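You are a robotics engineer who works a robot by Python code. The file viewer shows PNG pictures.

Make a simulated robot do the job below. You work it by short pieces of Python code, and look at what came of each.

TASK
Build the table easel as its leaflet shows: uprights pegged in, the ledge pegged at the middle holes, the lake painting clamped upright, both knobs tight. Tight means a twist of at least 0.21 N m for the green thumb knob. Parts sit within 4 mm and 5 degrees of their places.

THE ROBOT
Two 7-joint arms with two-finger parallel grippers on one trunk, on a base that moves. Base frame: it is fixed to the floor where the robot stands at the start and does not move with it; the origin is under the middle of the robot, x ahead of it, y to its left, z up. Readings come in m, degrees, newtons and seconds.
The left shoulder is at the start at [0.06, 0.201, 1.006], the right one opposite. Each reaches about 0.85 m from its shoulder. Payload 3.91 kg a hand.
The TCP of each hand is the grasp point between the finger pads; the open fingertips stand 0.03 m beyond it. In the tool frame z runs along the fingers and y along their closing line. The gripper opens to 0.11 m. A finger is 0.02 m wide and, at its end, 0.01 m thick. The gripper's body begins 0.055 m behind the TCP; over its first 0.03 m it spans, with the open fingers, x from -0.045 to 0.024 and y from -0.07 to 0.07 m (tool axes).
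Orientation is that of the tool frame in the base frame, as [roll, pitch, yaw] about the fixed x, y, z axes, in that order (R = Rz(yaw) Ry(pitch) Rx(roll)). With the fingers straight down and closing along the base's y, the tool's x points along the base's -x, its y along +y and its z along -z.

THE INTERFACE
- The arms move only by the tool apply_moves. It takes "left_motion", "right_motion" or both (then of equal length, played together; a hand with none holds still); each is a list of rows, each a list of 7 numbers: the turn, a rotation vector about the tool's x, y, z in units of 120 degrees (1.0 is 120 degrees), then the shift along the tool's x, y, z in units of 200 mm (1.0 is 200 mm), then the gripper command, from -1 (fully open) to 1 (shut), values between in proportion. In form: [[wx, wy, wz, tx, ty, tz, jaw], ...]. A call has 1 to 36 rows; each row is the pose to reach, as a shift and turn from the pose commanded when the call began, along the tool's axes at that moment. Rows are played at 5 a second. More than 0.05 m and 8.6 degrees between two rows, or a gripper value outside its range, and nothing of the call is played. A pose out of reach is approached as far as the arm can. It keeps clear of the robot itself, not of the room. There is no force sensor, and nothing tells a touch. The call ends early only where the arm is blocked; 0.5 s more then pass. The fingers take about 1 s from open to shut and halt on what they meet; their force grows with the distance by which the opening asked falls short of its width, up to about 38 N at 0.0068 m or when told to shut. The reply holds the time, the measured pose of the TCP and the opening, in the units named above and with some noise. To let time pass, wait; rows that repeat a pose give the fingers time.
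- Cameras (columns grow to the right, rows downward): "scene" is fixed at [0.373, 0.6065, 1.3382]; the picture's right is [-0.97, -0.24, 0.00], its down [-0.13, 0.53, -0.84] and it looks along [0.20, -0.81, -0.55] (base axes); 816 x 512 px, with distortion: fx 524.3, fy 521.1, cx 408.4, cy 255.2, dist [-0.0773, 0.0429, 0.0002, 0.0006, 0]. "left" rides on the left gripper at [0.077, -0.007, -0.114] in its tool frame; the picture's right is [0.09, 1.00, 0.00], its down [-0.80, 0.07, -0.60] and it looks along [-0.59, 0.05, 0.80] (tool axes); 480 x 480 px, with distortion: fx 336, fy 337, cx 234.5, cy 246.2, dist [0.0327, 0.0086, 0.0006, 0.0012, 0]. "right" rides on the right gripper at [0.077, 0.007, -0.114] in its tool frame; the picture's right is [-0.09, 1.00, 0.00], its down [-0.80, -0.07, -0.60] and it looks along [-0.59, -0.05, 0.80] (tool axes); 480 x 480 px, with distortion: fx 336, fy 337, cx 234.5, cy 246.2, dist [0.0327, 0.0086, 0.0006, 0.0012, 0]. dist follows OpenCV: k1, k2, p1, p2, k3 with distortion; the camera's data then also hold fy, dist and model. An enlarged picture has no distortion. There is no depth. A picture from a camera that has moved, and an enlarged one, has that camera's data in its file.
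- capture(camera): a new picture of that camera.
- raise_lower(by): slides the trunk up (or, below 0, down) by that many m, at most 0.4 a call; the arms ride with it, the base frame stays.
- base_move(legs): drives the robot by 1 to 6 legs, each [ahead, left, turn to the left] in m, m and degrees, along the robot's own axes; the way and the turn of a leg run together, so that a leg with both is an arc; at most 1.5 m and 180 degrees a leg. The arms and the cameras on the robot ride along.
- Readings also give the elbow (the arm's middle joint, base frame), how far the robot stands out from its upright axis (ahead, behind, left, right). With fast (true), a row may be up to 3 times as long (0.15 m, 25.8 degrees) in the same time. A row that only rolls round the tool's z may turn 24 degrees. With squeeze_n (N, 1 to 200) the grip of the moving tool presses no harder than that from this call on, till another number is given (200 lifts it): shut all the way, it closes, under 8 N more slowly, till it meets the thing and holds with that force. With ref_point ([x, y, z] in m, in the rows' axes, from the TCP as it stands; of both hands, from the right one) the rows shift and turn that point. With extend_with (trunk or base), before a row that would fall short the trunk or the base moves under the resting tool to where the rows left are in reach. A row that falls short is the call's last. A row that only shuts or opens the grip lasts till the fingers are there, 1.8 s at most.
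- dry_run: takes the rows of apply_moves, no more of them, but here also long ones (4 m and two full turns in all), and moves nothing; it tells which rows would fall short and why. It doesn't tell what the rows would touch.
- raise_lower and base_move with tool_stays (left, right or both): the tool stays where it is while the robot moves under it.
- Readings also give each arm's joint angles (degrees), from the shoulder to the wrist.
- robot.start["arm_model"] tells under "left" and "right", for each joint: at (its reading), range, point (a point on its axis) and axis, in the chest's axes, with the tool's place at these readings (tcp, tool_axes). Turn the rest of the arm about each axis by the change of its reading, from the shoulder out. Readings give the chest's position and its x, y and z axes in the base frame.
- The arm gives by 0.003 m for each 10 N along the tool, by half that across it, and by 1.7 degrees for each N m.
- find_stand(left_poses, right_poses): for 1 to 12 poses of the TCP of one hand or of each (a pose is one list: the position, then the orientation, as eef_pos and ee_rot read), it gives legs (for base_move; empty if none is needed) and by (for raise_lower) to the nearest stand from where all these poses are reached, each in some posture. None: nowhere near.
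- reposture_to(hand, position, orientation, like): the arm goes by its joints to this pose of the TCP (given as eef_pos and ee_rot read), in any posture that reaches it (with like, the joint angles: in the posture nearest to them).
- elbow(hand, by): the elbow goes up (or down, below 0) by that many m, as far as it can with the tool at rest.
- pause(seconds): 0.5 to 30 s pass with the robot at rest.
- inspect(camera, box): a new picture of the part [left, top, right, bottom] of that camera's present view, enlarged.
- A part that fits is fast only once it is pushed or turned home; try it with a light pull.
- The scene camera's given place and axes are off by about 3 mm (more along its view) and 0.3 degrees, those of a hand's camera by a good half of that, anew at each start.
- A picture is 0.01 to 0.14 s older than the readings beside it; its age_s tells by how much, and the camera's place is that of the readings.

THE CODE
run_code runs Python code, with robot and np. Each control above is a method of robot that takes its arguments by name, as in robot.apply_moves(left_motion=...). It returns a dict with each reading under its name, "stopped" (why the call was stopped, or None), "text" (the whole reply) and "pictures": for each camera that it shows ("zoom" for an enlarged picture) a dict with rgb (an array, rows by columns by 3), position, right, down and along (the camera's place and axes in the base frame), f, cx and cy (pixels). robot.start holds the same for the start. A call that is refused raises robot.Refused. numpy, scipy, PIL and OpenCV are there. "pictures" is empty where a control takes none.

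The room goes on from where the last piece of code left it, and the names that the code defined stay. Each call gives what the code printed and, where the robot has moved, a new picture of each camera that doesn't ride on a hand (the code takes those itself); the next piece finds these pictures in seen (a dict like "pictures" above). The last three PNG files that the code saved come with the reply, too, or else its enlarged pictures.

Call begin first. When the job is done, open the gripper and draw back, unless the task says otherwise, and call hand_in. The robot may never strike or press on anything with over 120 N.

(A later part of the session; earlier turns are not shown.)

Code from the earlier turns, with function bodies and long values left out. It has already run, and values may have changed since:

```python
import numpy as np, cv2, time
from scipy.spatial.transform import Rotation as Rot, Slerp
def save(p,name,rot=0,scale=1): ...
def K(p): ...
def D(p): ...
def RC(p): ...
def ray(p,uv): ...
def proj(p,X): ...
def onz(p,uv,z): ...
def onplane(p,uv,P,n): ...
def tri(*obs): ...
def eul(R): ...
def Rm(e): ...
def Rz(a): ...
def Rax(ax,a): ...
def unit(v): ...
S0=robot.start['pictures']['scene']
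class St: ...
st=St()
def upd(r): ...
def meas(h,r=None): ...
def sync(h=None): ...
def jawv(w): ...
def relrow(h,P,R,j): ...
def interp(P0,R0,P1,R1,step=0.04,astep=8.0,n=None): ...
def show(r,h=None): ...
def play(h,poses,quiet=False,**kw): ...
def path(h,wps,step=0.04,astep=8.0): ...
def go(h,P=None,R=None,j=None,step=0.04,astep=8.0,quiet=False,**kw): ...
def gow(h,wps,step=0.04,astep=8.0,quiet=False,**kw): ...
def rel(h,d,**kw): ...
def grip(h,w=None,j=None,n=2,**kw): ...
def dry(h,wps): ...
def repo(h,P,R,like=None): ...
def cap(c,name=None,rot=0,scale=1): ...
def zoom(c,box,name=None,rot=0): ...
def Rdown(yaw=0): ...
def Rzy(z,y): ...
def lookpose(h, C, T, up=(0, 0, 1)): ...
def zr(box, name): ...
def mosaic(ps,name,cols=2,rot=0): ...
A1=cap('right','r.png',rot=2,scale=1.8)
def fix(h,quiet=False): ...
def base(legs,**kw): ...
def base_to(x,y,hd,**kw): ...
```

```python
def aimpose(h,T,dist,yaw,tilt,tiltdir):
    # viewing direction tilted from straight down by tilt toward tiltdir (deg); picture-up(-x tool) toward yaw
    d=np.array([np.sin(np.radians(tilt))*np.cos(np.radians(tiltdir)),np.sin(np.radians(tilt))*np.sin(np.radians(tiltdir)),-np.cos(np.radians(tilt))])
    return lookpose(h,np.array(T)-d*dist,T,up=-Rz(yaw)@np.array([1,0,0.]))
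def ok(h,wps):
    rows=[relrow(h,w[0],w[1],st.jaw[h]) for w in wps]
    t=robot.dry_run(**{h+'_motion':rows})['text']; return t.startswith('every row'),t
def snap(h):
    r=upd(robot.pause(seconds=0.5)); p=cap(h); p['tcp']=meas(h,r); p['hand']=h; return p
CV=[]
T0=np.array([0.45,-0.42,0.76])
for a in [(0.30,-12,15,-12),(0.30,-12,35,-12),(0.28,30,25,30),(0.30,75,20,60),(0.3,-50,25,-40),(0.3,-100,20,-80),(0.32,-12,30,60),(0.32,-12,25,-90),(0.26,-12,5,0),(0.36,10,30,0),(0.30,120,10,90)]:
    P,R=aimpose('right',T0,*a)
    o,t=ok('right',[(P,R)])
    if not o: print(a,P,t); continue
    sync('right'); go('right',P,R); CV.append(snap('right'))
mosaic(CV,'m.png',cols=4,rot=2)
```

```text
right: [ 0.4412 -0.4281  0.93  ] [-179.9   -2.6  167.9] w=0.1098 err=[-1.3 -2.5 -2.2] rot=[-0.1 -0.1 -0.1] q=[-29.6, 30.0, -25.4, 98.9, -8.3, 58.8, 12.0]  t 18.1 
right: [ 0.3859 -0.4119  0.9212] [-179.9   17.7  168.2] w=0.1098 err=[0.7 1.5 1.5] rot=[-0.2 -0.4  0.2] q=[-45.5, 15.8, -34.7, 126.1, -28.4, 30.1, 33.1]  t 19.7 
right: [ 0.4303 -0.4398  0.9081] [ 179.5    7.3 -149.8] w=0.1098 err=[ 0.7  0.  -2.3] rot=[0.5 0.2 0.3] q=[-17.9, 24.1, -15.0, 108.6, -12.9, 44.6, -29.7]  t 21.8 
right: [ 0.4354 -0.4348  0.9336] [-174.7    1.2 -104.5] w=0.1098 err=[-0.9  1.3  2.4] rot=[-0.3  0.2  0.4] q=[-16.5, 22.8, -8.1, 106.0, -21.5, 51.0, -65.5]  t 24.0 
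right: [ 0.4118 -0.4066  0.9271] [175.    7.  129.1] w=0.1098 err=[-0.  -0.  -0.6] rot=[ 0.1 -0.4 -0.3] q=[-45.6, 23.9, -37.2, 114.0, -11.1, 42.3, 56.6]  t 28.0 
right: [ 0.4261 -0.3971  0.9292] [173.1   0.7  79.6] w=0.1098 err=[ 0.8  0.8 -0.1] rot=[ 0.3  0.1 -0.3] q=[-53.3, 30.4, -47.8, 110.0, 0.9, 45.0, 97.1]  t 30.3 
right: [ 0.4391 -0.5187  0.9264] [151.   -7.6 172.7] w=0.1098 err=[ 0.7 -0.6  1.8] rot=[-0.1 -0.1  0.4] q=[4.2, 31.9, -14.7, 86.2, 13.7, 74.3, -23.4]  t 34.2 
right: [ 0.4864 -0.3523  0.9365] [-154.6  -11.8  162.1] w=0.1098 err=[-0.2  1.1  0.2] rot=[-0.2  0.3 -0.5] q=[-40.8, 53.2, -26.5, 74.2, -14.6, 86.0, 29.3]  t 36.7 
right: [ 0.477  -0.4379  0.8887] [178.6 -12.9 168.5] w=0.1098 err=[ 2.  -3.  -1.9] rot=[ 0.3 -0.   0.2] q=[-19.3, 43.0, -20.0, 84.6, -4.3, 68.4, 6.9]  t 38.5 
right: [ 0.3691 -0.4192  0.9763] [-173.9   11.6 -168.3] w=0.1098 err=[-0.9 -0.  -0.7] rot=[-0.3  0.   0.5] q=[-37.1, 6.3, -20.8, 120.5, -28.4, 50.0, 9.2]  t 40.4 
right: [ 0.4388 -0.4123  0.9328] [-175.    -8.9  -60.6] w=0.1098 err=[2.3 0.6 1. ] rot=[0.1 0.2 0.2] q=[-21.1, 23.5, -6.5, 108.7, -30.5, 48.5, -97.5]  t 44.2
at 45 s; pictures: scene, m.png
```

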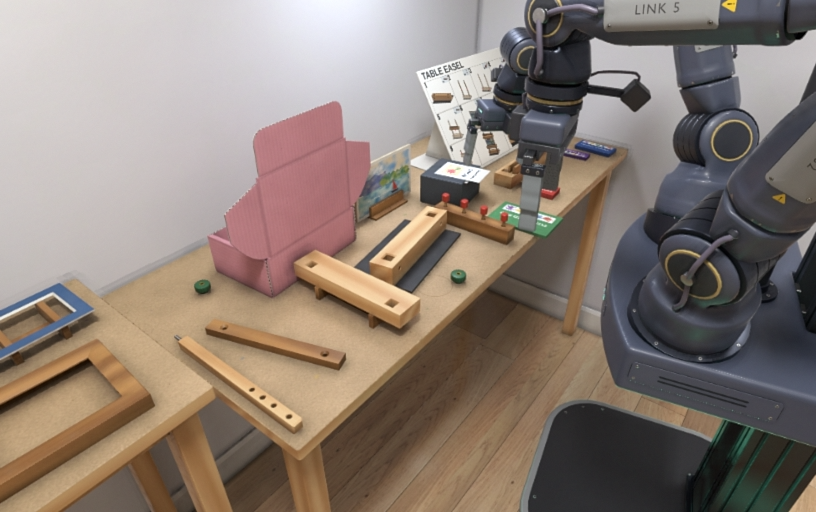

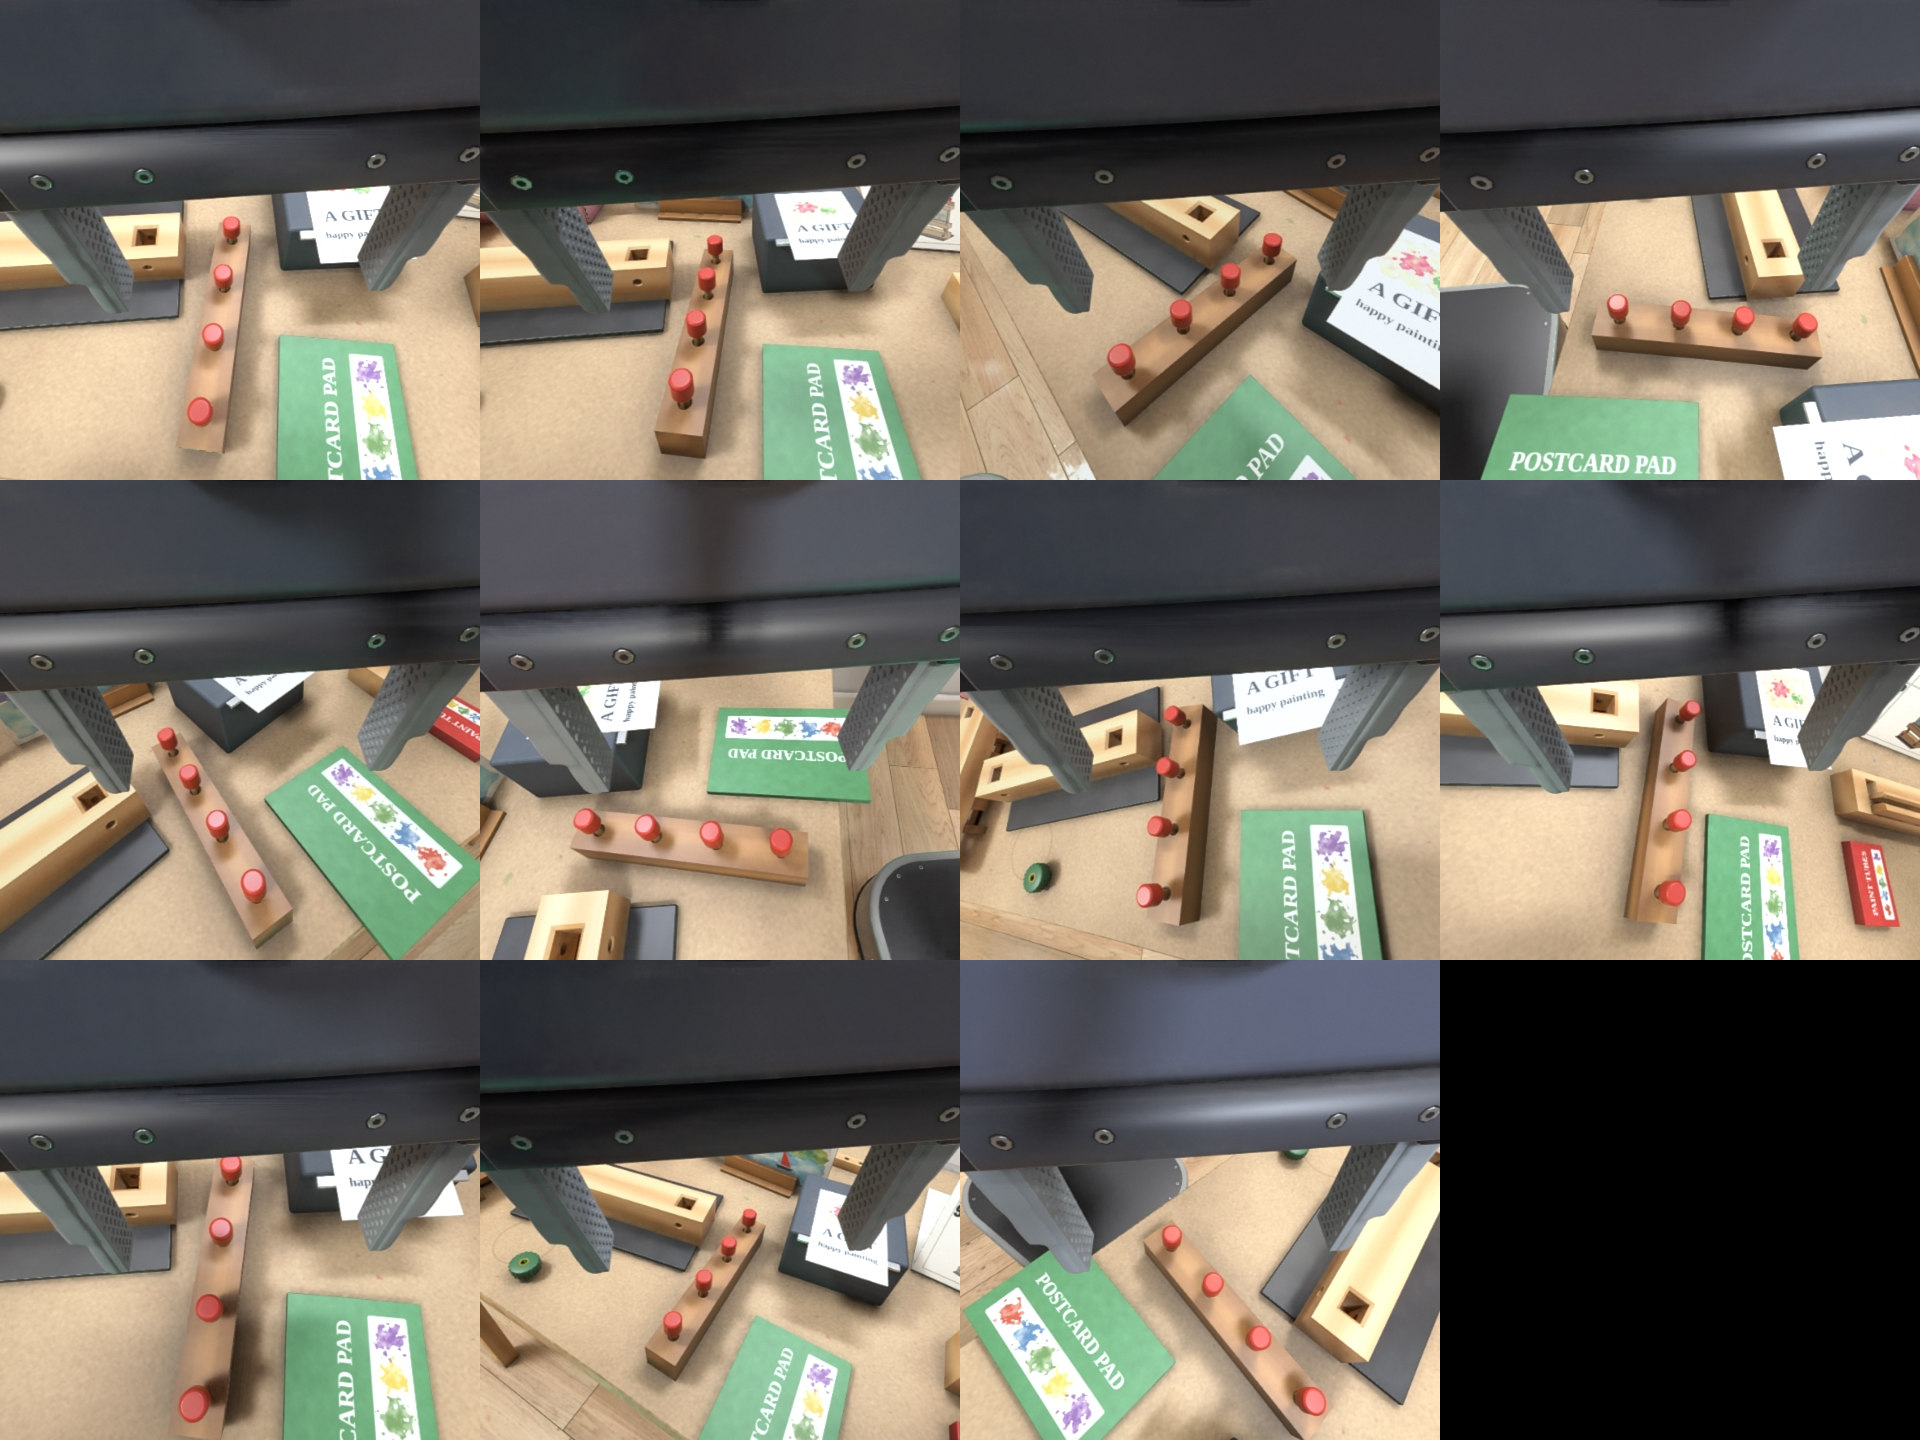

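```python
sync('right'); go('right',(0.36,-0.5,1.02),Rdown(50)); go('right',(0.20,-0.66,1.03),Rdown(-12))
CVL=[]
T0=np.array([0.45,-0.39,0.76])
for a in [(0.32,-30,25,-40),(0.30,-12,15,-12),(0.30,-12,35,-12),(0.30,30,25,-10),(0.32,75,15,-30),(0.3,-60,25,-60),(0.3,-100,25,-90),(0.3,-150,20,-110),(0.32,-12,30,-90),(0.27,-30,8,-30),(0.36,-50,35,-50)]:
    P,R=aimpose('left',T0,*a)
    o,t=ok('left',[(P,R)])
    if not o: print(a,P,t); continue
    sync('left'); go('left',P,R); CVL.append(snap('left'))
mosaic(CVL,'m.png',cols=4,rot=2)
```

```text
right: [ 0.3588 -0.4993  1.0186] [-179.7    0.2 -130.5] w=0.1098 err=[-1.2  0.7 -1.4] rot=[-0.  -0.4 -0.5] q=[-19.8, 5.9, -16.7, 105.3, -19.5, 70.8, -51.6]  t 46.9 
right: [ 0.1991 -0.6568  1.0292] [180.    0.4 168.1] w=0.1098 err=[-0.9  3.2 -0.8] rot=[-0.1 -0.4  0.1] q=[-2.0, -12.8, -31.2, 106.8, -24.6, 74.9, -24.6]  t 49.5 
left: [ 0.4229 -0.3484  0.9468] [-175.2    6.8  150.5] w=0.1101 err=[-0.8  0.9  1. ] rot=[-0.1  0.1 -0.1] q=[-39.5, 41.8, 3.4, 90.5, -19.1, 54.7, 35.4]  t 52.6 
left: [ 0.4445 -0.3825  0.9308] [179.9  -3.  168.2] w=0.1101 err=[-0.9 -0.6 -1.4] rot=[0.2 0.2 0.2] q=[-41.6, 54.6, -0.4, 71.6, -13.4, 70.1, 48.3]  t 54.3 
left: [ 0.389  -0.368   0.9188] [-179.9   17.7  168. ] w=0.1101 err=[ 0.9  1.7 -0.9] rot=[-0.2 -0.4 -0. ] q=[-58.9, 45.5, -9.8, 96.9, -27.2, 45.5, 68.9]  t 55.8 
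left: [ 0.4082 -0.3505  0.9235] [-163.3    1.2 -149.3] w=0.1101 err=[1.6 0.  1.3] rot=[ 0.  -0.1  0.4] q=[-53.4, 40.3, -13.4, 101.4, -9.6, 36.1, 91.3]  t 57.9 
left: [ 0.4089 -0.3265  0.9369] [-164.9  -20.9 -110.9] w=0.1101 err=[-3.   0.4 -0.4] rot=[ 0.1  0.4 -0.4] q=[-49.9, 33.2, -16.2, 109.3, 8.6, 27.6, 111.6]  t 60.1 
left: [ 0.4397 -0.3553  0.928 ] [179.9   7.3 120. ] w=0.1101 err=[ 1.6  0.  -0.5] rot=[ 0.  -0.1  0. ] q=[-33.6, 46.2, 10.6, 87.3, -26.7, 56.3, 9.1]  t 64.3 
left: [ 0.4493 -0.3548  0.9293] [175.2   6.9  79.3] w=0.1101 err=[-0.2 -0.2  0.5] rot=[-0.1 -0.1 -0.1] q=[-26.4, 47.4, 19.8, 86.4, -33.2, 57.8, -28.3]  t 66.4 
left: [ 0.4406 -0.359   0.9301] [166.9  -2.5  30.6] w=0.1101 err=[ 1.  -0.4  0.8] rot=[0.1 0.  0. ] q=[-22.0, 47.1, 28.9, 91.9, -46.5, 55.5, -66.2]  t 68.6 
left: [ 0.4882 -0.2963  0.9224] [-149.9   -9.9  162.2] w=0.1101 err=[-1.  -0.2 -0.4] rot=[-0.2 -0.3  0.1] q=[-10.6, 45.2, 12.8, 85.3, 4.4, 58.0, 16.6]  t 73.2 
left: [ 0.4701 -0.3948  0.9042] [179.9  -9.6 150.2] w=0.1101 err=[ 0.1 -1.4  2.2] rot=[ 0.  -0.2  0.2] q=[-37.2, 64.7, 3.1, 57.6, -14.7, 80.1, 28.0]  t 75.3 
left: [ 0.3935 -0.307   0.9673] [-179.9   17.3  129.7] w=0.1101 err=[ 1.9  2.6 -1.6] rot=[-0.1  0.  -0.3] q=[-40.4, 28.7, 4.9, 107.4, -26.6, 43.6, 23.1]  t 77.3
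at 78 s; pictures: scene, m.png
```

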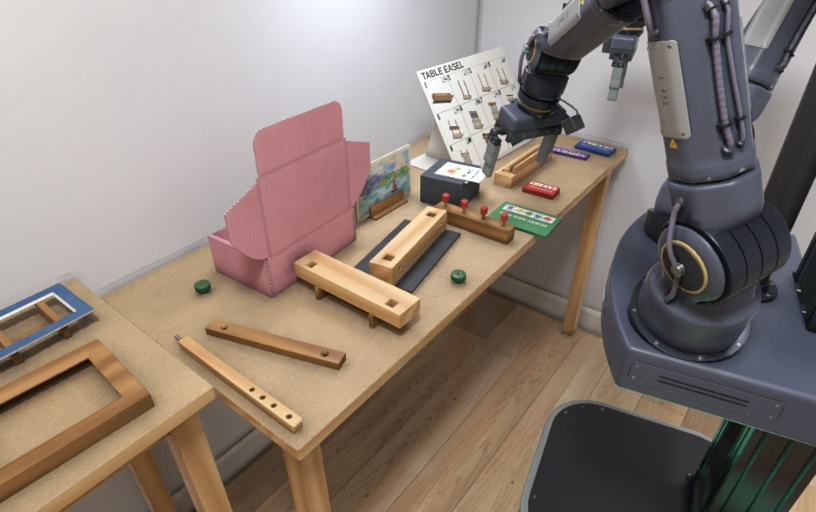

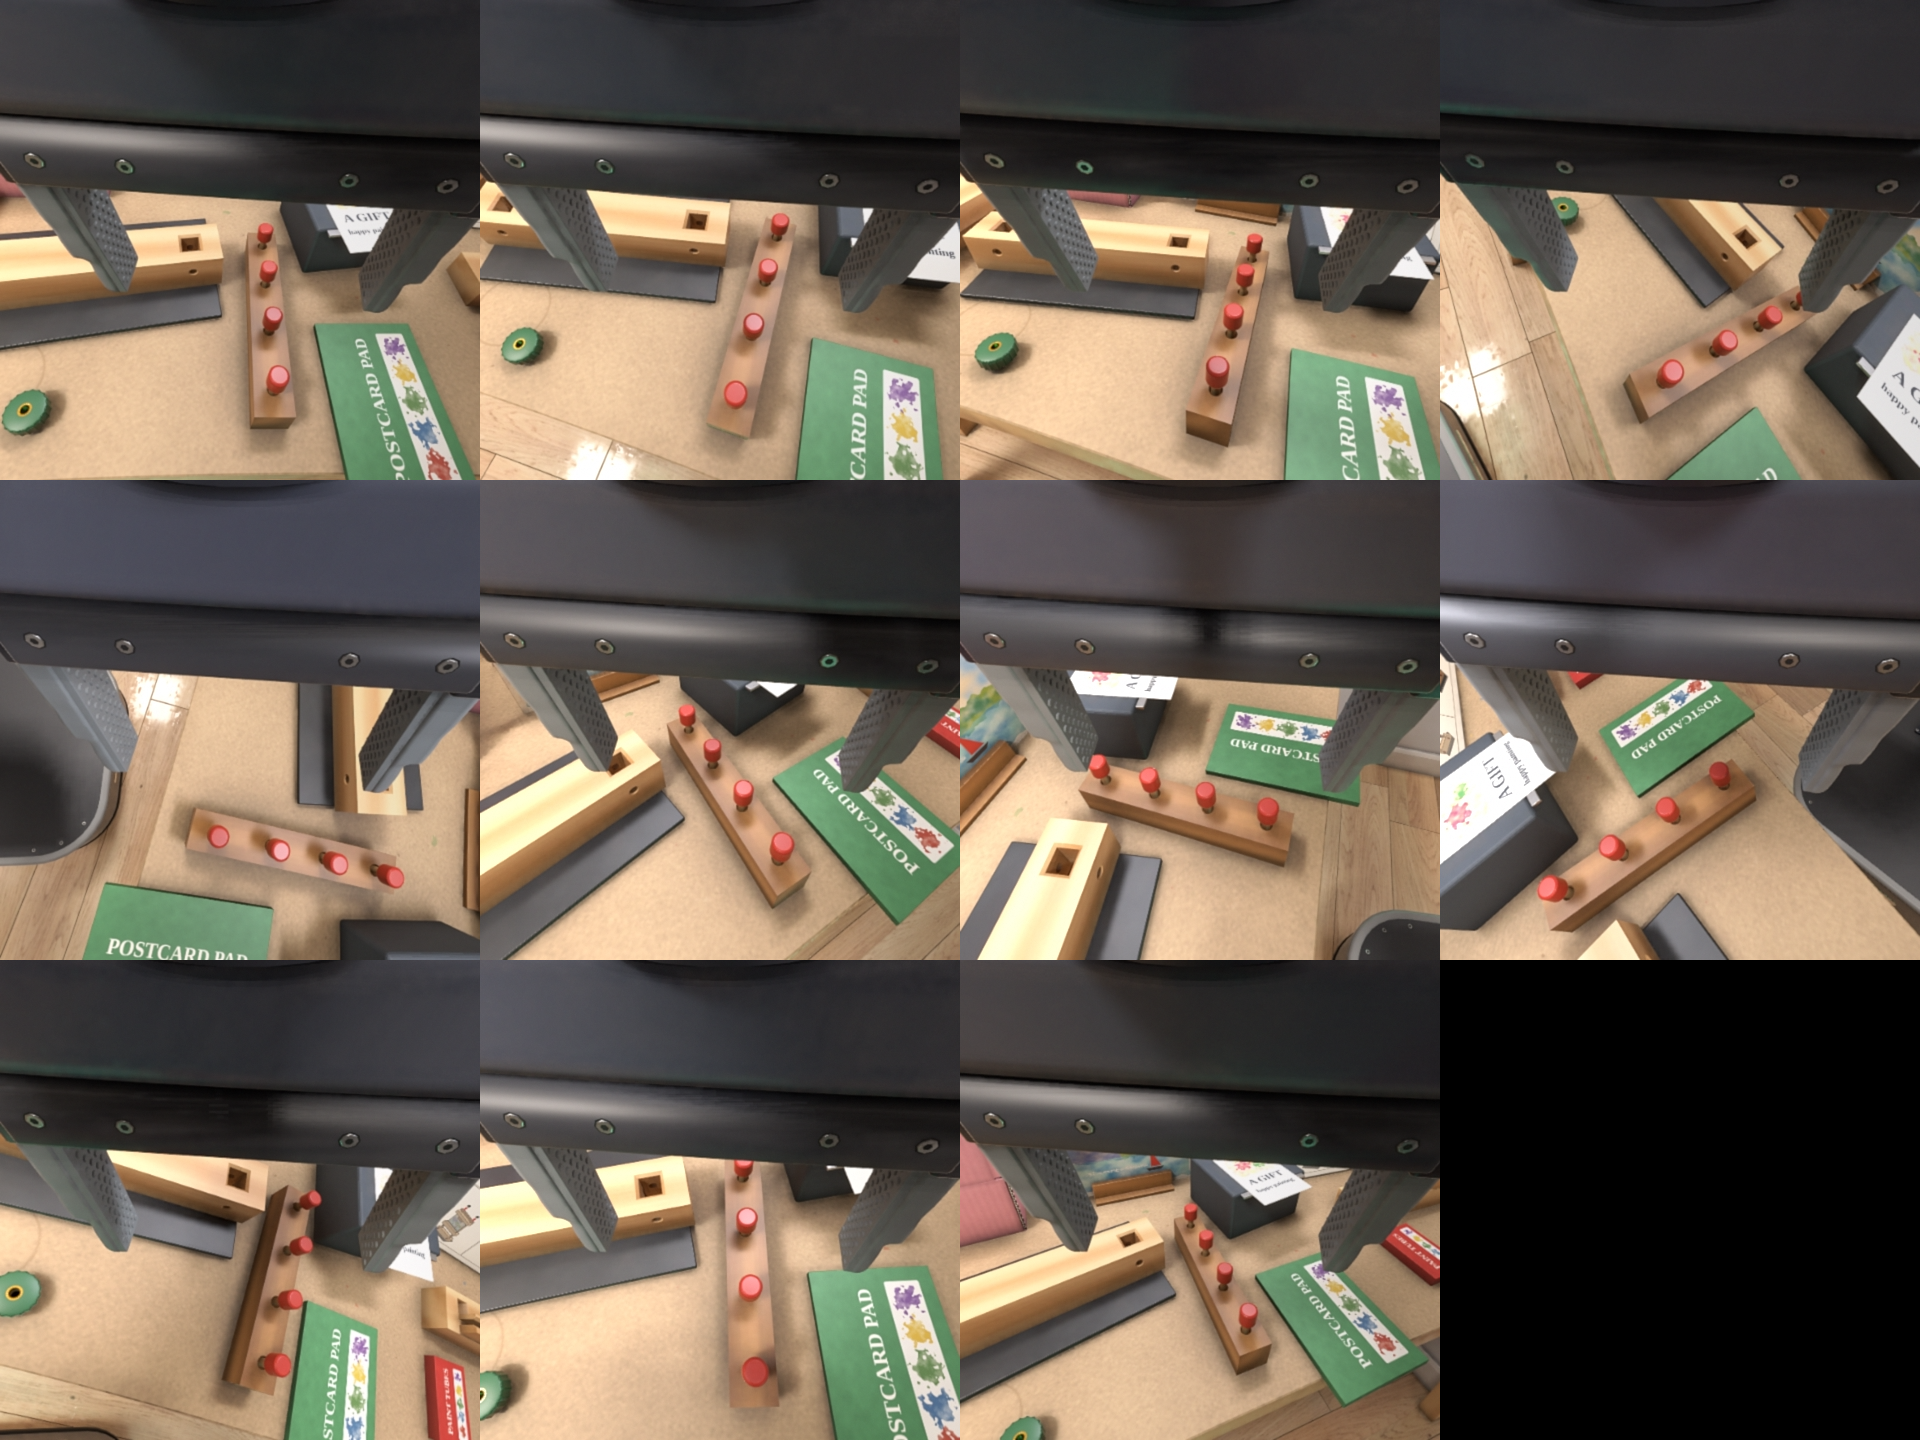

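```python
from scipy.optimize import least_squares
from scipy.sparse import lil_matrix
import itertools
VW=CV+CVL
# mount as given
for p in (CV[0],CV[5],CVL[0],CVL[5]):
    P,R=p['tcp']; print(p['hand'],R.T@(p['position']-P),eul(R.T@RC(p)))
def handmask(h):
    m=np.zeros((480,480),np.uint8); m[:265]=255
    if h=='right':
        cv2.fillPoly(m,[np.array([[340,160],[385,160],[480,265],[480,300],[340,300]])],0); cv2.fillPoly(m,[np.array([[85,180],[128,180],[128,300],[0,300],[0,265]])],0)
    else:
        cv2.fillPoly(m,[np.array([[338,180],[375,180],[480,285],[480,300],[338,300]])],0); cv2.fillPoly(m,[np.array([[85,160],[128,160],[128,300],[0,300],[0,250]])],0)
    return m
sift=cv2.SIFT_create(contrastThreshold=0.02,enable_precise_upscale=True)
FE=[]
for p in VW:
    g=cv2.cvtColor(p['rgb'].astype(np.uint8),cv2.COLOR_RGB2GRAY)
    k,d=sift.detectAndCompute(g,handmask(p['hand'])); FE.append((np.array([x.pt for x in k]),d))
print([len(f[0]) for f in FE])
par={}
def find(a):
    while par.setdefault(a,a)!=a: a=par[a]
    return a
bf=cv2.BFMatcher()
for i,j in itertools.combinations(range(len(VW)),2):
    for m,n in bf.knnMatch(FE[i][1],FE[j][1],k=2):
        if m.distance<0.7*n.distance:
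            X,e=tri((VW[i],FE[i][0][m.queryIdx]),(VW[j],FE[j][0][m.trainIdx]))
            if e.max()<0.003 and 0.72<X[2]<0.85: par[find((i,m.queryIdx))]=find((j,m.trainIdx))
G={}
for a in list(par): G.setdefault(find(a),[]).append(a)
TR=[]
for g in G.values():
    vs=[a[0] for a in g]
    if len(set(vs))==len(vs) and len(vs)>=4:
        obs=[(i,FE[i][0][k]) for i,k in g]; X,e=tri(*[(VW[i],uv) for i,uv in obs])
        if e.max()<0.006: TR.append((X,obs))
print(len(TR),sum(len(t[1]) for t in TR))
def redblobs(p):
    a=p['rgb'].astype(float); m=((a[...,0]>1.55*a[...,1])&(a[...,2]>0.82*a[...,1])&(a[...,0]>60))|((a[...,0]>1.2*a[...,1])&(a[...,2]>0.95*a[...,1])&(a[...,0]>180))
    n,l,s,c=cv2.connectedComponentsWithStats(m.astype(np.uint8))
    out=[]
    for i in range(1,n):
        if s[i,4]>60:
            pts=np.argwhere(l==i)[:,::-1].astype(np.int32); hull=cv2.convexHull(pts); mm=np.zeros(m.shape,np.uint8); cv2.fillConvexPoly(mm,hull,1)
            out.append(np.argwhere(mm)[:,::-1].mean(0))
    return out
def unrot(u,v): return (479-u,479-v)
pg=[tri((CV[0],unrot(*a)),(CV[5],unrot(*b)))[0] for a,b in [((231,228),(107,342)),((222,278),(167,348)),((212,337),(230,355)),((199,412),(301,362))]]
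print(np.array(pg))
PT=[]
for X in pg:
    obs=[]
    for i,p in enumerate(VW):
        uv=proj(p,X)[0]; b=redblobs(p)
        d=[np.linalg.norm(uv-x) for x in b]
        if d and min(d)<8 and 0<uv[0]<479 and 0<uv[1]<264 and handmask(p['hand'])[int(uv[1]),int(uv[0])]: obs.append((i,b[int(np.argmin(d))]))
    X,e=tri(*[(VW[i],uv) for i,uv in obs]); print(X,len(obs),np.round(e*1000,1)); PT.append((X,obs))
```

```text
right [ 0.0756  0.0071 -0.1148] [-36.6103   0.0919  95.0275]
right [ 0.0758  0.007  -0.1141] [-36.3517   0.0614  94.8577]
left [ 0.0765 -0.0079 -0.1147] [-36.3985   0.0868  84.9894]
left [ 0.0763 -0.0077 -0.1165] [-36.3707   0.0468  84.9442]
[316, 379, 411, 389, 524, 448, 480, 435, 292, 531, 482, 453, 440, 417, 414, 335, 414, 459, 434, 524, 391, 473]
276 2047
[[ 0.5487 -0.4473  0.7866]
 [ 0.5007 -0.426   0.7884]
 [ 0.4548 -0.4058  0.7887]
 [ 0.4074 -0.3851  0.7923]]
[ 0.5461 -0.4464  0.7993] 7 [1.5 1.7 2.3 0.4 1.5 0.8 1.1]
[ 0.5001 -0.4262  0.7996] 12 [1.7 2.1 2.2 0.4 2.2 1.7 1.  0.9 1.  0.7 0.9 1.6]
[ 0.4542 -0.4062  0.7987] 11 [1.7 2.  2.  0.6 1.1 1.6 0.9 1.1 0.6 0.9 1.1]
[ 0.4086 -0.3857  0.8005] 17 [1.6 2.3 3.1 2.4 2.  2.2 0.9 4.6 0.9 1.  0.8 0.  0.5 1.2 0.8 1.6 1.2]
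at 78 s; pictures: none, as the robot has not moved
```

```python
ALL=TR+PT
ob_v=np.array([i for t in ALL for i,uv in t[1]]); ob_p=np.array([k for k,t in enumerate(ALL) for _ in t[1]])
ob_n=np.array([cv2.undistortPoints(np.array([[uv]],float),K(VW[i]),D(VW[i]))[0,0] for t in ALL for i,uv in t[1]])
hid=np.array([0 if p['hand']=='right' else 1 for p in VW]); nv=len(VW); npnt=len(ALL)
def orth(R):
    U,_,V=np.linalg.svd(R); return U@V
def runBA(C0,Rc0,sp=0.0007,sr=0.1):
    def poses(x):
        m=x[:12].reshape(2,6)[hid]; v=x[12:12+6*nv].reshape(nv,6)
        C=C0+np.einsum('nij,nj->ni',Rc0,m[:,:3])+v[:,:3]
        R=Rot.from_rotvec(v[:,3:]).as_matrix()@Rc0@Rot.from_rotvec(m[:,3:]).as_matrix(); return C,R
    def f(x):
        C,R=poses(x); X=x[12+6*nv:].reshape(-1,3)
        c=np.einsum('nji,nj->ni',R[ob_v],X[ob_p]-C[ob_v]); e=(c[:,:2]/c[:,2:]-ob_n)*336/0.4
        nr=np.linalg.norm(e,axis=1,keepdims=True)+1e-9; e=e*np.sqrt(np.log1p((nr/1.5)**2))*1.5/nr
        v=x[12:12+6*nv].reshape(nv,6)/np.array([sp]*3+[np.radians(sr)]*3); m=x[:12].reshape(2,6)/np.array([0.002]*3+[np.radians(0.25)]*3)
        return np.r_[e.ravel(),m.ravel(),v.ravel()]
    x=np.r_[np.zeros(12+6*nv),np.array([t[0] for t in ALL]).ravel()]
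    S=lil_matrix((2*len(ob_v)+12+6*nv,len(x)))
    for k,(v,p_) in enumerate(zip(ob_v,ob_p)):
        S[2*k:2*k+2,6*hid[v]:6*hid[v]+6]=1; S[2*k:2*k+2,12+6*v:18+6*v]=1; S[2*k:2*k+2,12+6*nv+3*p_:15+6*nv+3*p_]=1
    for k in range(12+6*nv): S[2*len(ob_v)+k,k]=1
    from scipy.optimize._numdiff import approx_derivative, group_columns
    S=S.tocsr(); gr=group_columns(S)
    for it in range(25):
        J=approx_derivative(f,x,method='2-point',abs_step=1e-7,sparsity=(S,gr)); r=f(x)
        H=(J.T@J).toarray(); x=x-np.linalg.solve(H,J.T@r)
    r=f(x); cov=np.linalg.inv(H)
    print('cost',(r**2).sum(),'med px',np.median(np.abs(r[:2*len(ob_v)]))*0.4)
    m=x[:12].reshape(2,6); sd=np.sqrt(np.diag(cov)[:12]).reshape(2,6)
    for a,b in zip(m,sd): print('mount',np.round(a[:3]*1000,2),np.round(np.degrees(a[3:]),3),'sd',np.round(b[:3]*1000,2),np.round(np.degrees(b[3:]),3))
    v=x[12:12+6*nv].reshape(nv,6); print('view rms',np.round(v[:,:3].std(0)*1000,2),np.round(np.degrees(v[:,3:].std(0)),3))
    return x,poses(x)
C0=np.array([p['position'] for p in VW]); Rc0=np.array([orth(RC(p)) for p in VW])
x1,po1=runBA(C0,Rc0)
MT={}
for h in ['right','left']:
    ps=[p for p in VW if p['hand']==h]
    t=np.array([p['tcp'][1].T@(p['position']-p['tcp'][0]) for p in ps]); rr=Rot.from_matrix([p['tcp'][1].T@orth(RC(p)) for p in ps])
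    print(h,t.mean(0),t.std(0),np.degrees((rr*rr.mean().inv()).as_rotvec().std(0))); MT[h]=(t.mean(0),rr.mean().as_matrix())
C2=np.array([p['tcp'][0]+p['tcp'][1]@MT[p['hand']][0] for p in VW]); R2=np.array([p['tcp'][1]@MT[p['hand']][1] for p in VW])
x2,po2=runBA(C2,R2)
print(x1[-12:].reshape(4,3)); print(x2[-12:].reshape(4,3))
```

```text
Traceback (most recent call last):
  File "code15", line 36, in <module>
    x1,po1=runBA(C0,Rc0)
           ~~~~~^^^^^^^^
  File "code15", line 28, in runBA
    H=(J.T@J).toarray(); x=x-np.linalg.solve(H,J.T@r)
                             ~~~~~~~~~~~~~~~^^^^^^^^^
numpy.linalg.LinAlgError: Singular matrix
at 78 s; pictures: none, as the robot has not moved
```

```python
from scipy.optimize._numdiff import approx_derivative, group_columns
def runBA(C0,Rc0,sp=0.0007,sr=0.1):
    def poses(x):
        m=x[:12].reshape(2,6)[hid]; v=x[12:12+6*nv].reshape(nv,6)
        C=C0+np.einsum('nij,nj->ni',Rc0,m[:,:3])+v[:,:3]
        R=Rot.from_rotvec(v[:,3:]).as_matrix()@Rc0@Rot.from_rotvec(m[:,3:]).as_matrix(); return C,R
    W=np.ones((len(ob_v),1))
    def err(x):
        C,R=poses(x); X=x[12+6*nv:].reshape(-1,3)
        c=np.einsum('nji,nj->ni',R[ob_v],X[ob_p]-C[ob_v]); return (c[:,:2]/c[:,2:]-ob_n)*336/0.4
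    def f(x):
        v=x[12:12+6*nv].reshape(nv,6)/np.array([sp]*3+[np.radians(sr)]*3); m=x[:12].reshape(2,6)/np.array([0.002]*3+[np.radians(0.25)]*3)
        return np.r_[(err(x)*W).ravel(),m.ravel(),v.ravel()]
    x=np.r_[np.zeros(12+6*nv),np.array([t[0] for t in ALL]).ravel()]
    S=lil_matrix((2*len(ob_v)+12+6*nv,len(x)))
    for k,(v,p_) in enumerate(zip(ob_v,ob_p)):
        S[2*k:2*k+2,6*hid[v]:6*hid[v]+6]=1; S[2*k:2*k+2,12+6*v:18+6*v]=1; S[2*k:2*k+2,12+6*nv+3*p_:15+6*nv+3*p_]=1
    for k in range(12+6*nv): S[2*len(ob_v)+k,k]=1
    S=S.tocsr(); gr=group_columns(S)
    for it in range(14):
        if it>1: W[:]=1/np.sqrt(1+(np.linalg.norm(err(x),axis=1,keepdims=True)/1.5)**2)
        J=approx_derivative(f,x,method='2-point',abs_step=1e-7,sparsity=(S,gr)); r=f(x)
        H=(J.T@J).toarray()+np.eye(len(x))*10; x=x-np.linalg.solve(H,J.T@r)
    r=f(x); cov=np.linalg.inv(H)
    print('cost',(r**2).sum(),'med px',np.median(np.abs(err(x)))*0.4)
    m=x[:12].reshape(2,6); sd=np.sqrt(np.diag(cov)[:12]).reshape(2,6)
    for a,b in zip(m,sd): print('mount',np.round(a[:3]*1000,2),np.round(np.degrees(a[3:]),3),'sd',np.round(b[:3]*1000,2),np.round(np.degrees(b[3:]),3))
    v=x[12:12+6*nv].reshape(nv,6); print('view rms',np.round(v[:,:3].std(0)*1000,2),np.round(np.degrees(v[:,3:].std(0)),3))
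    return x,poses(x)
x1,po1=runBA(C0,Rc0)
MT={}
for h in ['right','left']:
    ps=[p for p in VW if p['hand']==h]
    t=np.array([p['tcp'][1].T@(p['position']-p['tcp'][0]) for p in ps]); rr=Rot.from_matrix([p['tcp'][1].T@orth(RC(p)) for p in ps])
    print(h,t.mean(0),t.std(0),np.degrees((rr*rr.mean().inv()).as_rotvec().std(0))); MT[h]=(t.mean(0),rr.mean().as_matrix())
C2=np.array([p['tcp'][0]+p['tcp'][1]@MT[p['hand']][0] for p in VW]); R2=np.array([p['tcp'][1]@MT[p['hand']][1] for p in VW])
x2,po2=runBA(C2,R2)
print(x1[-12:].reshape(4,3)); print(x2[-12:].reshape(4,3))
```

```text
cost 983.2169010782172 med px 0.11431768277851218
mount [ 1.83 -0.5   0.3 ] [-0.067  0.11   0.33 ] sd [0.36 0.56 1.12] [0.059 0.073 0.097]
mount [ 0.13  0.05 -0.58] [-0.11   0.023  0.107] sd [0.36 0.56 1.16] [0.055 0.072 0.096]
view rms [0.43 0.46 0.57] [0.048 0.043 0.042]
right [ 0.0763  0.0062 -0.1137] [0.0008 0.0007 0.001 ] [0.0898 0.0813 0.1021]
left [ 0.0773 -0.0079 -0.1152] [0.0013 0.0008 0.0008] [0.034  0.0737 0.0673]
cost 997.7015854119797 med px 0.11631089046819376
mount [ 2.3  -0.57  0.09] [-0.083  0.043  0.325] sd [0.36 0.57 1.12] [0.06  0.073 0.098]
mount [ 0.63 -0.   -0.74] [-0.106 -0.019  0.114] sd [0.36 0.56 1.16] [0.056 0.072 0.096]
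view rms [0.54 0.46 0.49] [0.029 0.045 0.074]
[[ 0.5452 -0.4448  0.8022]
 [ 0.4994 -0.4247  0.8029]
 [ 0.4541 -0.4048  0.8027]
 [ 0.4087 -0.3848  0.8024]]
[[ 0.5455 -0.4446  0.8019]
 [ 0.4997 -0.4244  0.8026]
 [ 0.4544 -0.4045  0.8022]
 [ 0.4088 -0.3844  0.8019]]
at 78 s; pictures: none, as the robot has not moved
```

```python
MC={}
for k,h in enumerate(['right','left']):
    m=(x1[:12].reshape(2,6)[k]+x2[:12].reshape(2,6)[k])/2; MC[h]=(m[:3],Rot.from_rotvec(m[3:]).as_matrix())
def setpose(p,C,R):
    p['position']=C; p['right'],p['down'],p['along']=R.T
def snap(h,wait=True):
    r=upd(robot.pause(seconds=0.5)) if wait else st.last
    p=dict(cap(h)); P,R=meas(h,r); p['hand']=h
    C=(np.array(p['position'])+P+R@MT[h][0])/2; Rc=Rot.from_matrix([orth(RC(p)),R@MT[h][1]]).mean().as_matrix()
    Rt=Rc@MT[h][1].T; p['tcp']=(C-Rt@MT[h][0],Rt); p['r']=r
    setpose(p,C+Rc@MC[h][0],Rc@MC[h][1]); return p
def zm(p,X=None,half=40,box=None):
    if box is None:
        u,v=proj(p,X)[0]; W,H=p['rgb'].shape[1],p['rgb'].shape[0]; hx=half*W/H
        u=np.clip(u,hx,W-hx); v=np.clip(v,half,H-half); box=[u-hx,v-half,u+hx,v+half]
    z=dict(zoom(p['hand'],np.round(box))); z['hand']=p['hand']
    if 'tcp' in p: z['tcp']=p['tcp']
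    setpose(z,p['position'],RC(p)); return z
def flip(p):
    q=dict(p); q['rgb']=np.ascontiguousarray(p['rgb'][::-1,::-1]); H,W=q['rgb'].shape[:2]
    q['cx']=W-1-p['cx']; q['cy']=H-1-p['cy']; q['right']=-np.array(p['right']); q['down']=-np.array(p['down'])
    if 'dist' in p: d=np.array(p['dist'],float).copy(); d[2:4]*=-1; q['dist']=d
    return q
for p,C,R in zip(VW,*po1): setpose(p,C,R)
EH=-11.6; ef=Rz(EH)@np.array([1,0,0.]); el=Rz(EH)@np.array([0,1,0.])
hr=tri((VW[0],unrot(146,236)),(VW[3],unrot(333,249)),(VW[5],unrot(84,462)))
print(hr)
hr=hr[0]; hl=hr+el*0.18
P,R=aimpose('left',(hr+hl)/2,0.30,-12,10,-12); sync('left'); go('left',P,R)
B1=snap('left'); B1r=flip(zm(B1,hr,50)); B1l=flip(zm(B1,hl,50))
P,R=aimpose('left',(hr+hl)/2+[0,0,-0.02],0.30,-12,55,-12); print(P); go('left',P,R)
B2=snap('left'); B2r=flip(zm(B2,hr-[0,0,0.015],50)); B2l=flip(zm(B2,hl-[0,0,0.015],50))
mosaic([B1l,B1r,B2l,B2r],'m.png'); mosaic([B1,B2],'m2.png',rot=2)
```

```text
(array([ 0.5607, -0.3697,  0.7925]), array([0.0004, 0.0008, 0.0008]))
left: [ 0.5878 -0.277   0.9658] [179.9  -7.9 167.8] w=0.1101 err=[-1.1 -0.5  1.2] rot=[ 0.1  0.1 -0.2] q=[-24.9, 57.3, -2.1, 50.2, -13.3, 88.1, 26.9]  t 79.5 
[ 0.4673 -0.2507  0.9005]
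left: [ 0.4643 -0.2536  0.9031] [179.9  37.  167.8] w=0.1101 err=[-3.  -2.9  2.6] rot=[ 0.1  0.2 -0.1] q=[-71.4, 43.6, -40.9, 120.2, -59.6, 12.6, 93.8]  t 82.3
at 83 s; pictures: scene, m.png, m2.png
```

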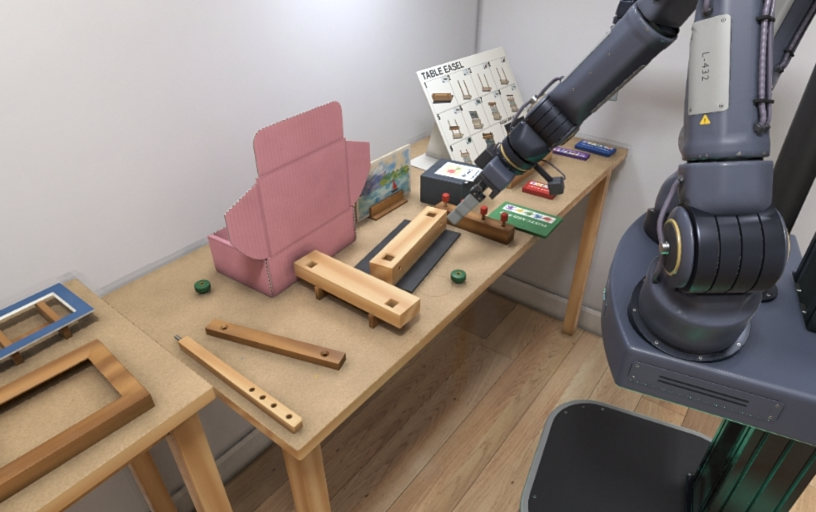

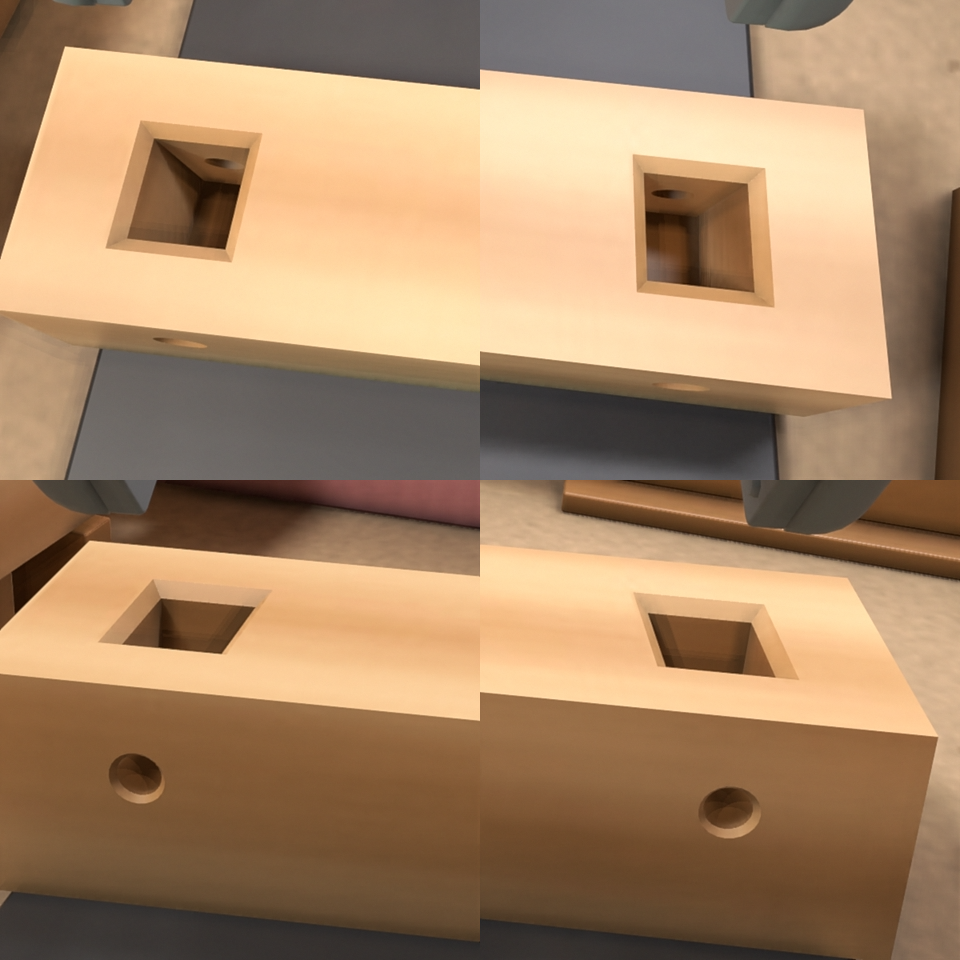

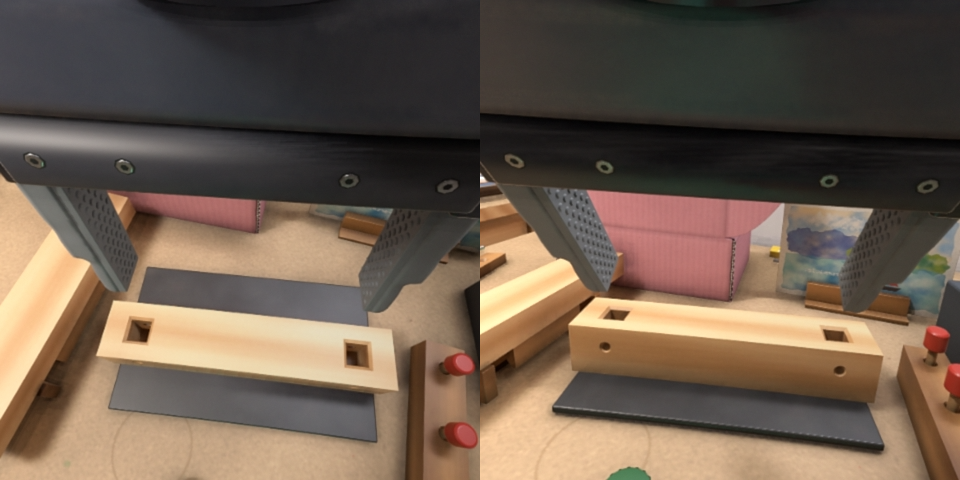

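```python
def T2(a,pa,b,pb): 
    X,e=tri((a,pa),(b,pb)); return X,e.max()
SL=[T2(B1l,a,B2l,b) for a,b in [((141,120),(154,99)),((262,133),(272,110)),((232,262),(227,174)),((106,248),(98,162))]]
SR=[T2(B1r,a,B2r,b) for a,b in [((153,154),(154,112)),((285,168),(285,125)),((294,307),(319,200)),((157,292),(180,186))]]
for s in SL+SR: print(s)
cl=np.mean([s[0] for s in SL],0); cr=np.mean([s[0] for s in SR],0); print(cl,cr,np.linalg.norm(cl-cr),np.degrees(np.arctan2((cl-cr)[1],(cl-cr)[0]))-90)
zt_=(cl[2]+cr[2])/2
EH=np.degrees(np.arctan2((cl-cr)[1],(cl-cr)[0]))-90; ef=Rz(EH)@np.array([1,0,0.]); el=Rz(EH)@np.array([0,1,0.]); up=np.array([0,0,1.])
EO=(cl+cr)/2; RE=Rz(EH)
def toE(X): return (np.array(X)-EO)@RE
def frE(*x): return EO+RE@np.array(x if len(x)==3 else x[0],float)
for s in SL+SR: print(np.round(toE(s[0])*1000,1))
print('inner',[np.round(toE(T2(B1l,a,B2l,b)[0])*1000,1) for a,b in [((155,139),(162,118)),((250,148),(254,127))]],[np.round(toE(T2(B1r,a,B2r,b)[0])*1000,1) for a,b in [((164,173),(168,133)),((270,183),(271,143))]])
print('corners',[np.round(toE(T2(*a)[0])*1000,1) for a in [(B1l,(66,46),B2l,(89,61)),(B1r,(384,110),B2r,(368,98)),(B1r,(411,398),B2r,(457,257))]])
print('holes',[np.round(toE(T2(*a)[0])*1000,1) for a in [(B1l,(180,343),B2l,(136.5,298.5)),(B1r,(201,386),B2r,(250,332.5))]])
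B1f,B2f=flip(B1),flip(B2)
print('plate',[np.round(toE(T2(B1f,a,B2f,b)[0])*1000,1) for a,b in [((109,408),(73,408)),((377,440),(403,444))]])
print(toE(onplane(B2l,(109,298),frE(-0.022,0,0),ef)),toE(onplane(B2l,(164,298),frE(-0.022,0,0),ef)))
```

```text
(array([ 0.6207, -0.1757,  0.7931]), np.float64(4.361038350188975e-05))
(array([ 0.6154, -0.198 ,  0.7931]), np.float64(9.091613269993216e-05))
(array([ 0.5929, -0.1928,  0.7933]), np.float64(2.5334393174238194e-05))
(array([ 0.5982, -0.1703,  0.7932]), np.float64(9.86829991194309e-05))
(array([ 0.5768, -0.3588,  0.7932]), np.float64(7.89909192718883e-05))
(array([ 0.5714, -0.3813,  0.7929]), np.float64(5.443115073229817e-05))
(array([ 0.549 , -0.3758,  0.7931]), np.float64(0.00010634758209778605))
(array([ 0.5542, -0.3535,  0.7932]), np.float64(6.932179885585264e-05))
[ 0.6068 -0.1842  0.7932] [ 0.5629 -0.3674  0.7931] 0.18837344093239164 -13.488031044270159
[ 11.6 105.7   0. ]
[11.5 82.8 -0. ]
[-11.5  82.6   0.1]
[-11.6 105.7   0.1]
[ 11.5 -82.6   0. ]
[  11.6 -105.8   -0.2]
[ -11.5 -105.6   -0.1]
[-11.6 -82.8   0.1]
inner [array([  8.9, 103.1,  -2.3]), array([ 9.1, 85.3, -2.5])] [array([  9. , -85. ,  -2.4]), array([   9.3, -103.4,   -2.7])]
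corners [array([ 23.9, 124. ,  -0.1]), array([  23.7, -123.9,   -0. ]), array([ -23.7, -123.7,   -0.1])]
holes [array([-23.9,  94.2, -17.7]), array([-23.7, -94.2, -17.9])]
plate [array([-61.2, 117.3, -45.6]), array([ -59.6, -118.7,  -44.7])]
[-0.022   0.1001 -0.0196] [-0.022   0.0903 -0.0185]
at 83 s; pictures: none, as the robot has not moved
```

```python
S1=seen['scene']
def toR(X):
    x,y,h=st.last['robot x, y, heading']; return Rz(-h)@(np.array(X)-[x,y,0])
for uv,zs in [((603,325),(0.78,0.82,0.86)),((617,385),(0.70,0.74,0.78)),((612,255),(0.82,0.86)),((555,408),(0.1,0.2,0.3))]:
    print(uv,[toR(onz(S1,uv,z)) for z in zs])
sync('left'); go('left',(0.45,-0.05,1.0),Rdown(-12))
base_to(0.14,-0.08,-13.5)
U1a=np.array([0.6335,0.1864,0.755]);U1b=np.array([0.8896,0.0776,0.755])
P,R=aimpose('left',(U1a+U1b)/2,0.36,-23,22,-23); print(P,eul(R)); print(ok('left',[(P,R)]))
```

```text
(603, 325) [array([0.1658, 0.1123, 0.78  ]), array([0.1665, 0.1639, 0.82  ]), array([0.1673, 0.2155, 0.86  ])]
(617, 385) [array([0.121 , 0.1544, 0.7   ]), array([0.1244, 0.1969, 0.74  ]), array([0.1279, 0.2394, 0.78  ])]
(612, 255) [array([ 0.1798, -0.0462,  0.82  ]), array([0.1795, 0.0216, 0.86  ])]
(555, 408) [array([ 0.2284, -0.308 ,  0.1   ]), array([ 0.2242, -0.2159,  0.2   ]), array([ 0.22  , -0.1238,  0.3   ])]
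left: [ 0.4512 -0.0489  1.0009] [179.9   0.2 168.1] w=0.1101 err=[1.2 1.1 0.9] rot=[ 0.1 -0.2  0.1] q=[-27.3, 9.5, -17.9, 108.6, -18.4, 66.7, 17.5]  t 84.6 
[0.1435, -0.0784, -13.5] [0.432, 0.287, 0.356, 0.513] None
left: [0.5652 0.0334 0.9999] [180.    0.1 166.4] w=0.1101 err=[0. 0. 0.] rot=[0. 0. 0.] q=[-27.4, 9.5, -17.9, 108.7, -18.5, 66.7, 17.7] right: [ 0.2951 -0.5688  1.0282] [179.9   0.4 165.9] w=0.1098 err=[0. 0. 0.] rot=[0. 0. 0.] q=[-1.9, -12.7, -31.3, 106.7, -24.6, 74.8, -24.3]  t 86.3 
[0.7186 0.1578 0.9808] [180.       4.2553 157.    ]
(True, 'every row is in reach')
at 86 s; pictures: scene
```

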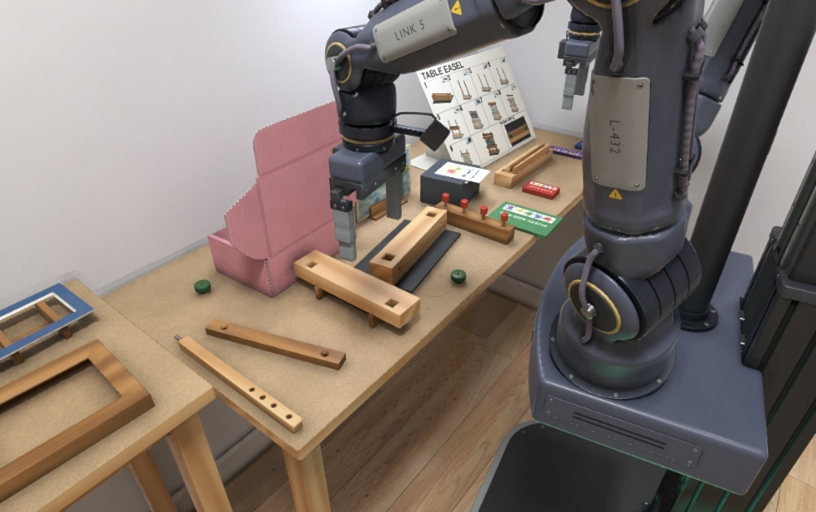

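```python
go('left',P,R)
U=snap('left'); Ua=flip(zm(U,U1a+(U1b-U1a)*0.14,75)); Ub=flip(zm(U,U1b,45)); Uf=flip(U)
P,R=aimpose('left',(U1a+U1b)/2+[0,-0.02,0],0.36,50,25,50); print(P,ok('left',[(P,R)]))
mosaic([Ua,Ub,Uf],'m.png')
```

```text
left: [0.7187 0.1563 0.9791] [-179.8    4.   157. ] w=0.1101 err=[ 0.1 -1.5 -1.7] rot=[-0.1  0.3 -0. ] q=[-2.6, 25.5, -21.0, 81.3, -9.2, 65.7, -22.8]  t 87.8 
[0.7167 0.0695 0.9779] (True, 'every row is in reach')
at 88 s; pictures: scene, m.png
```

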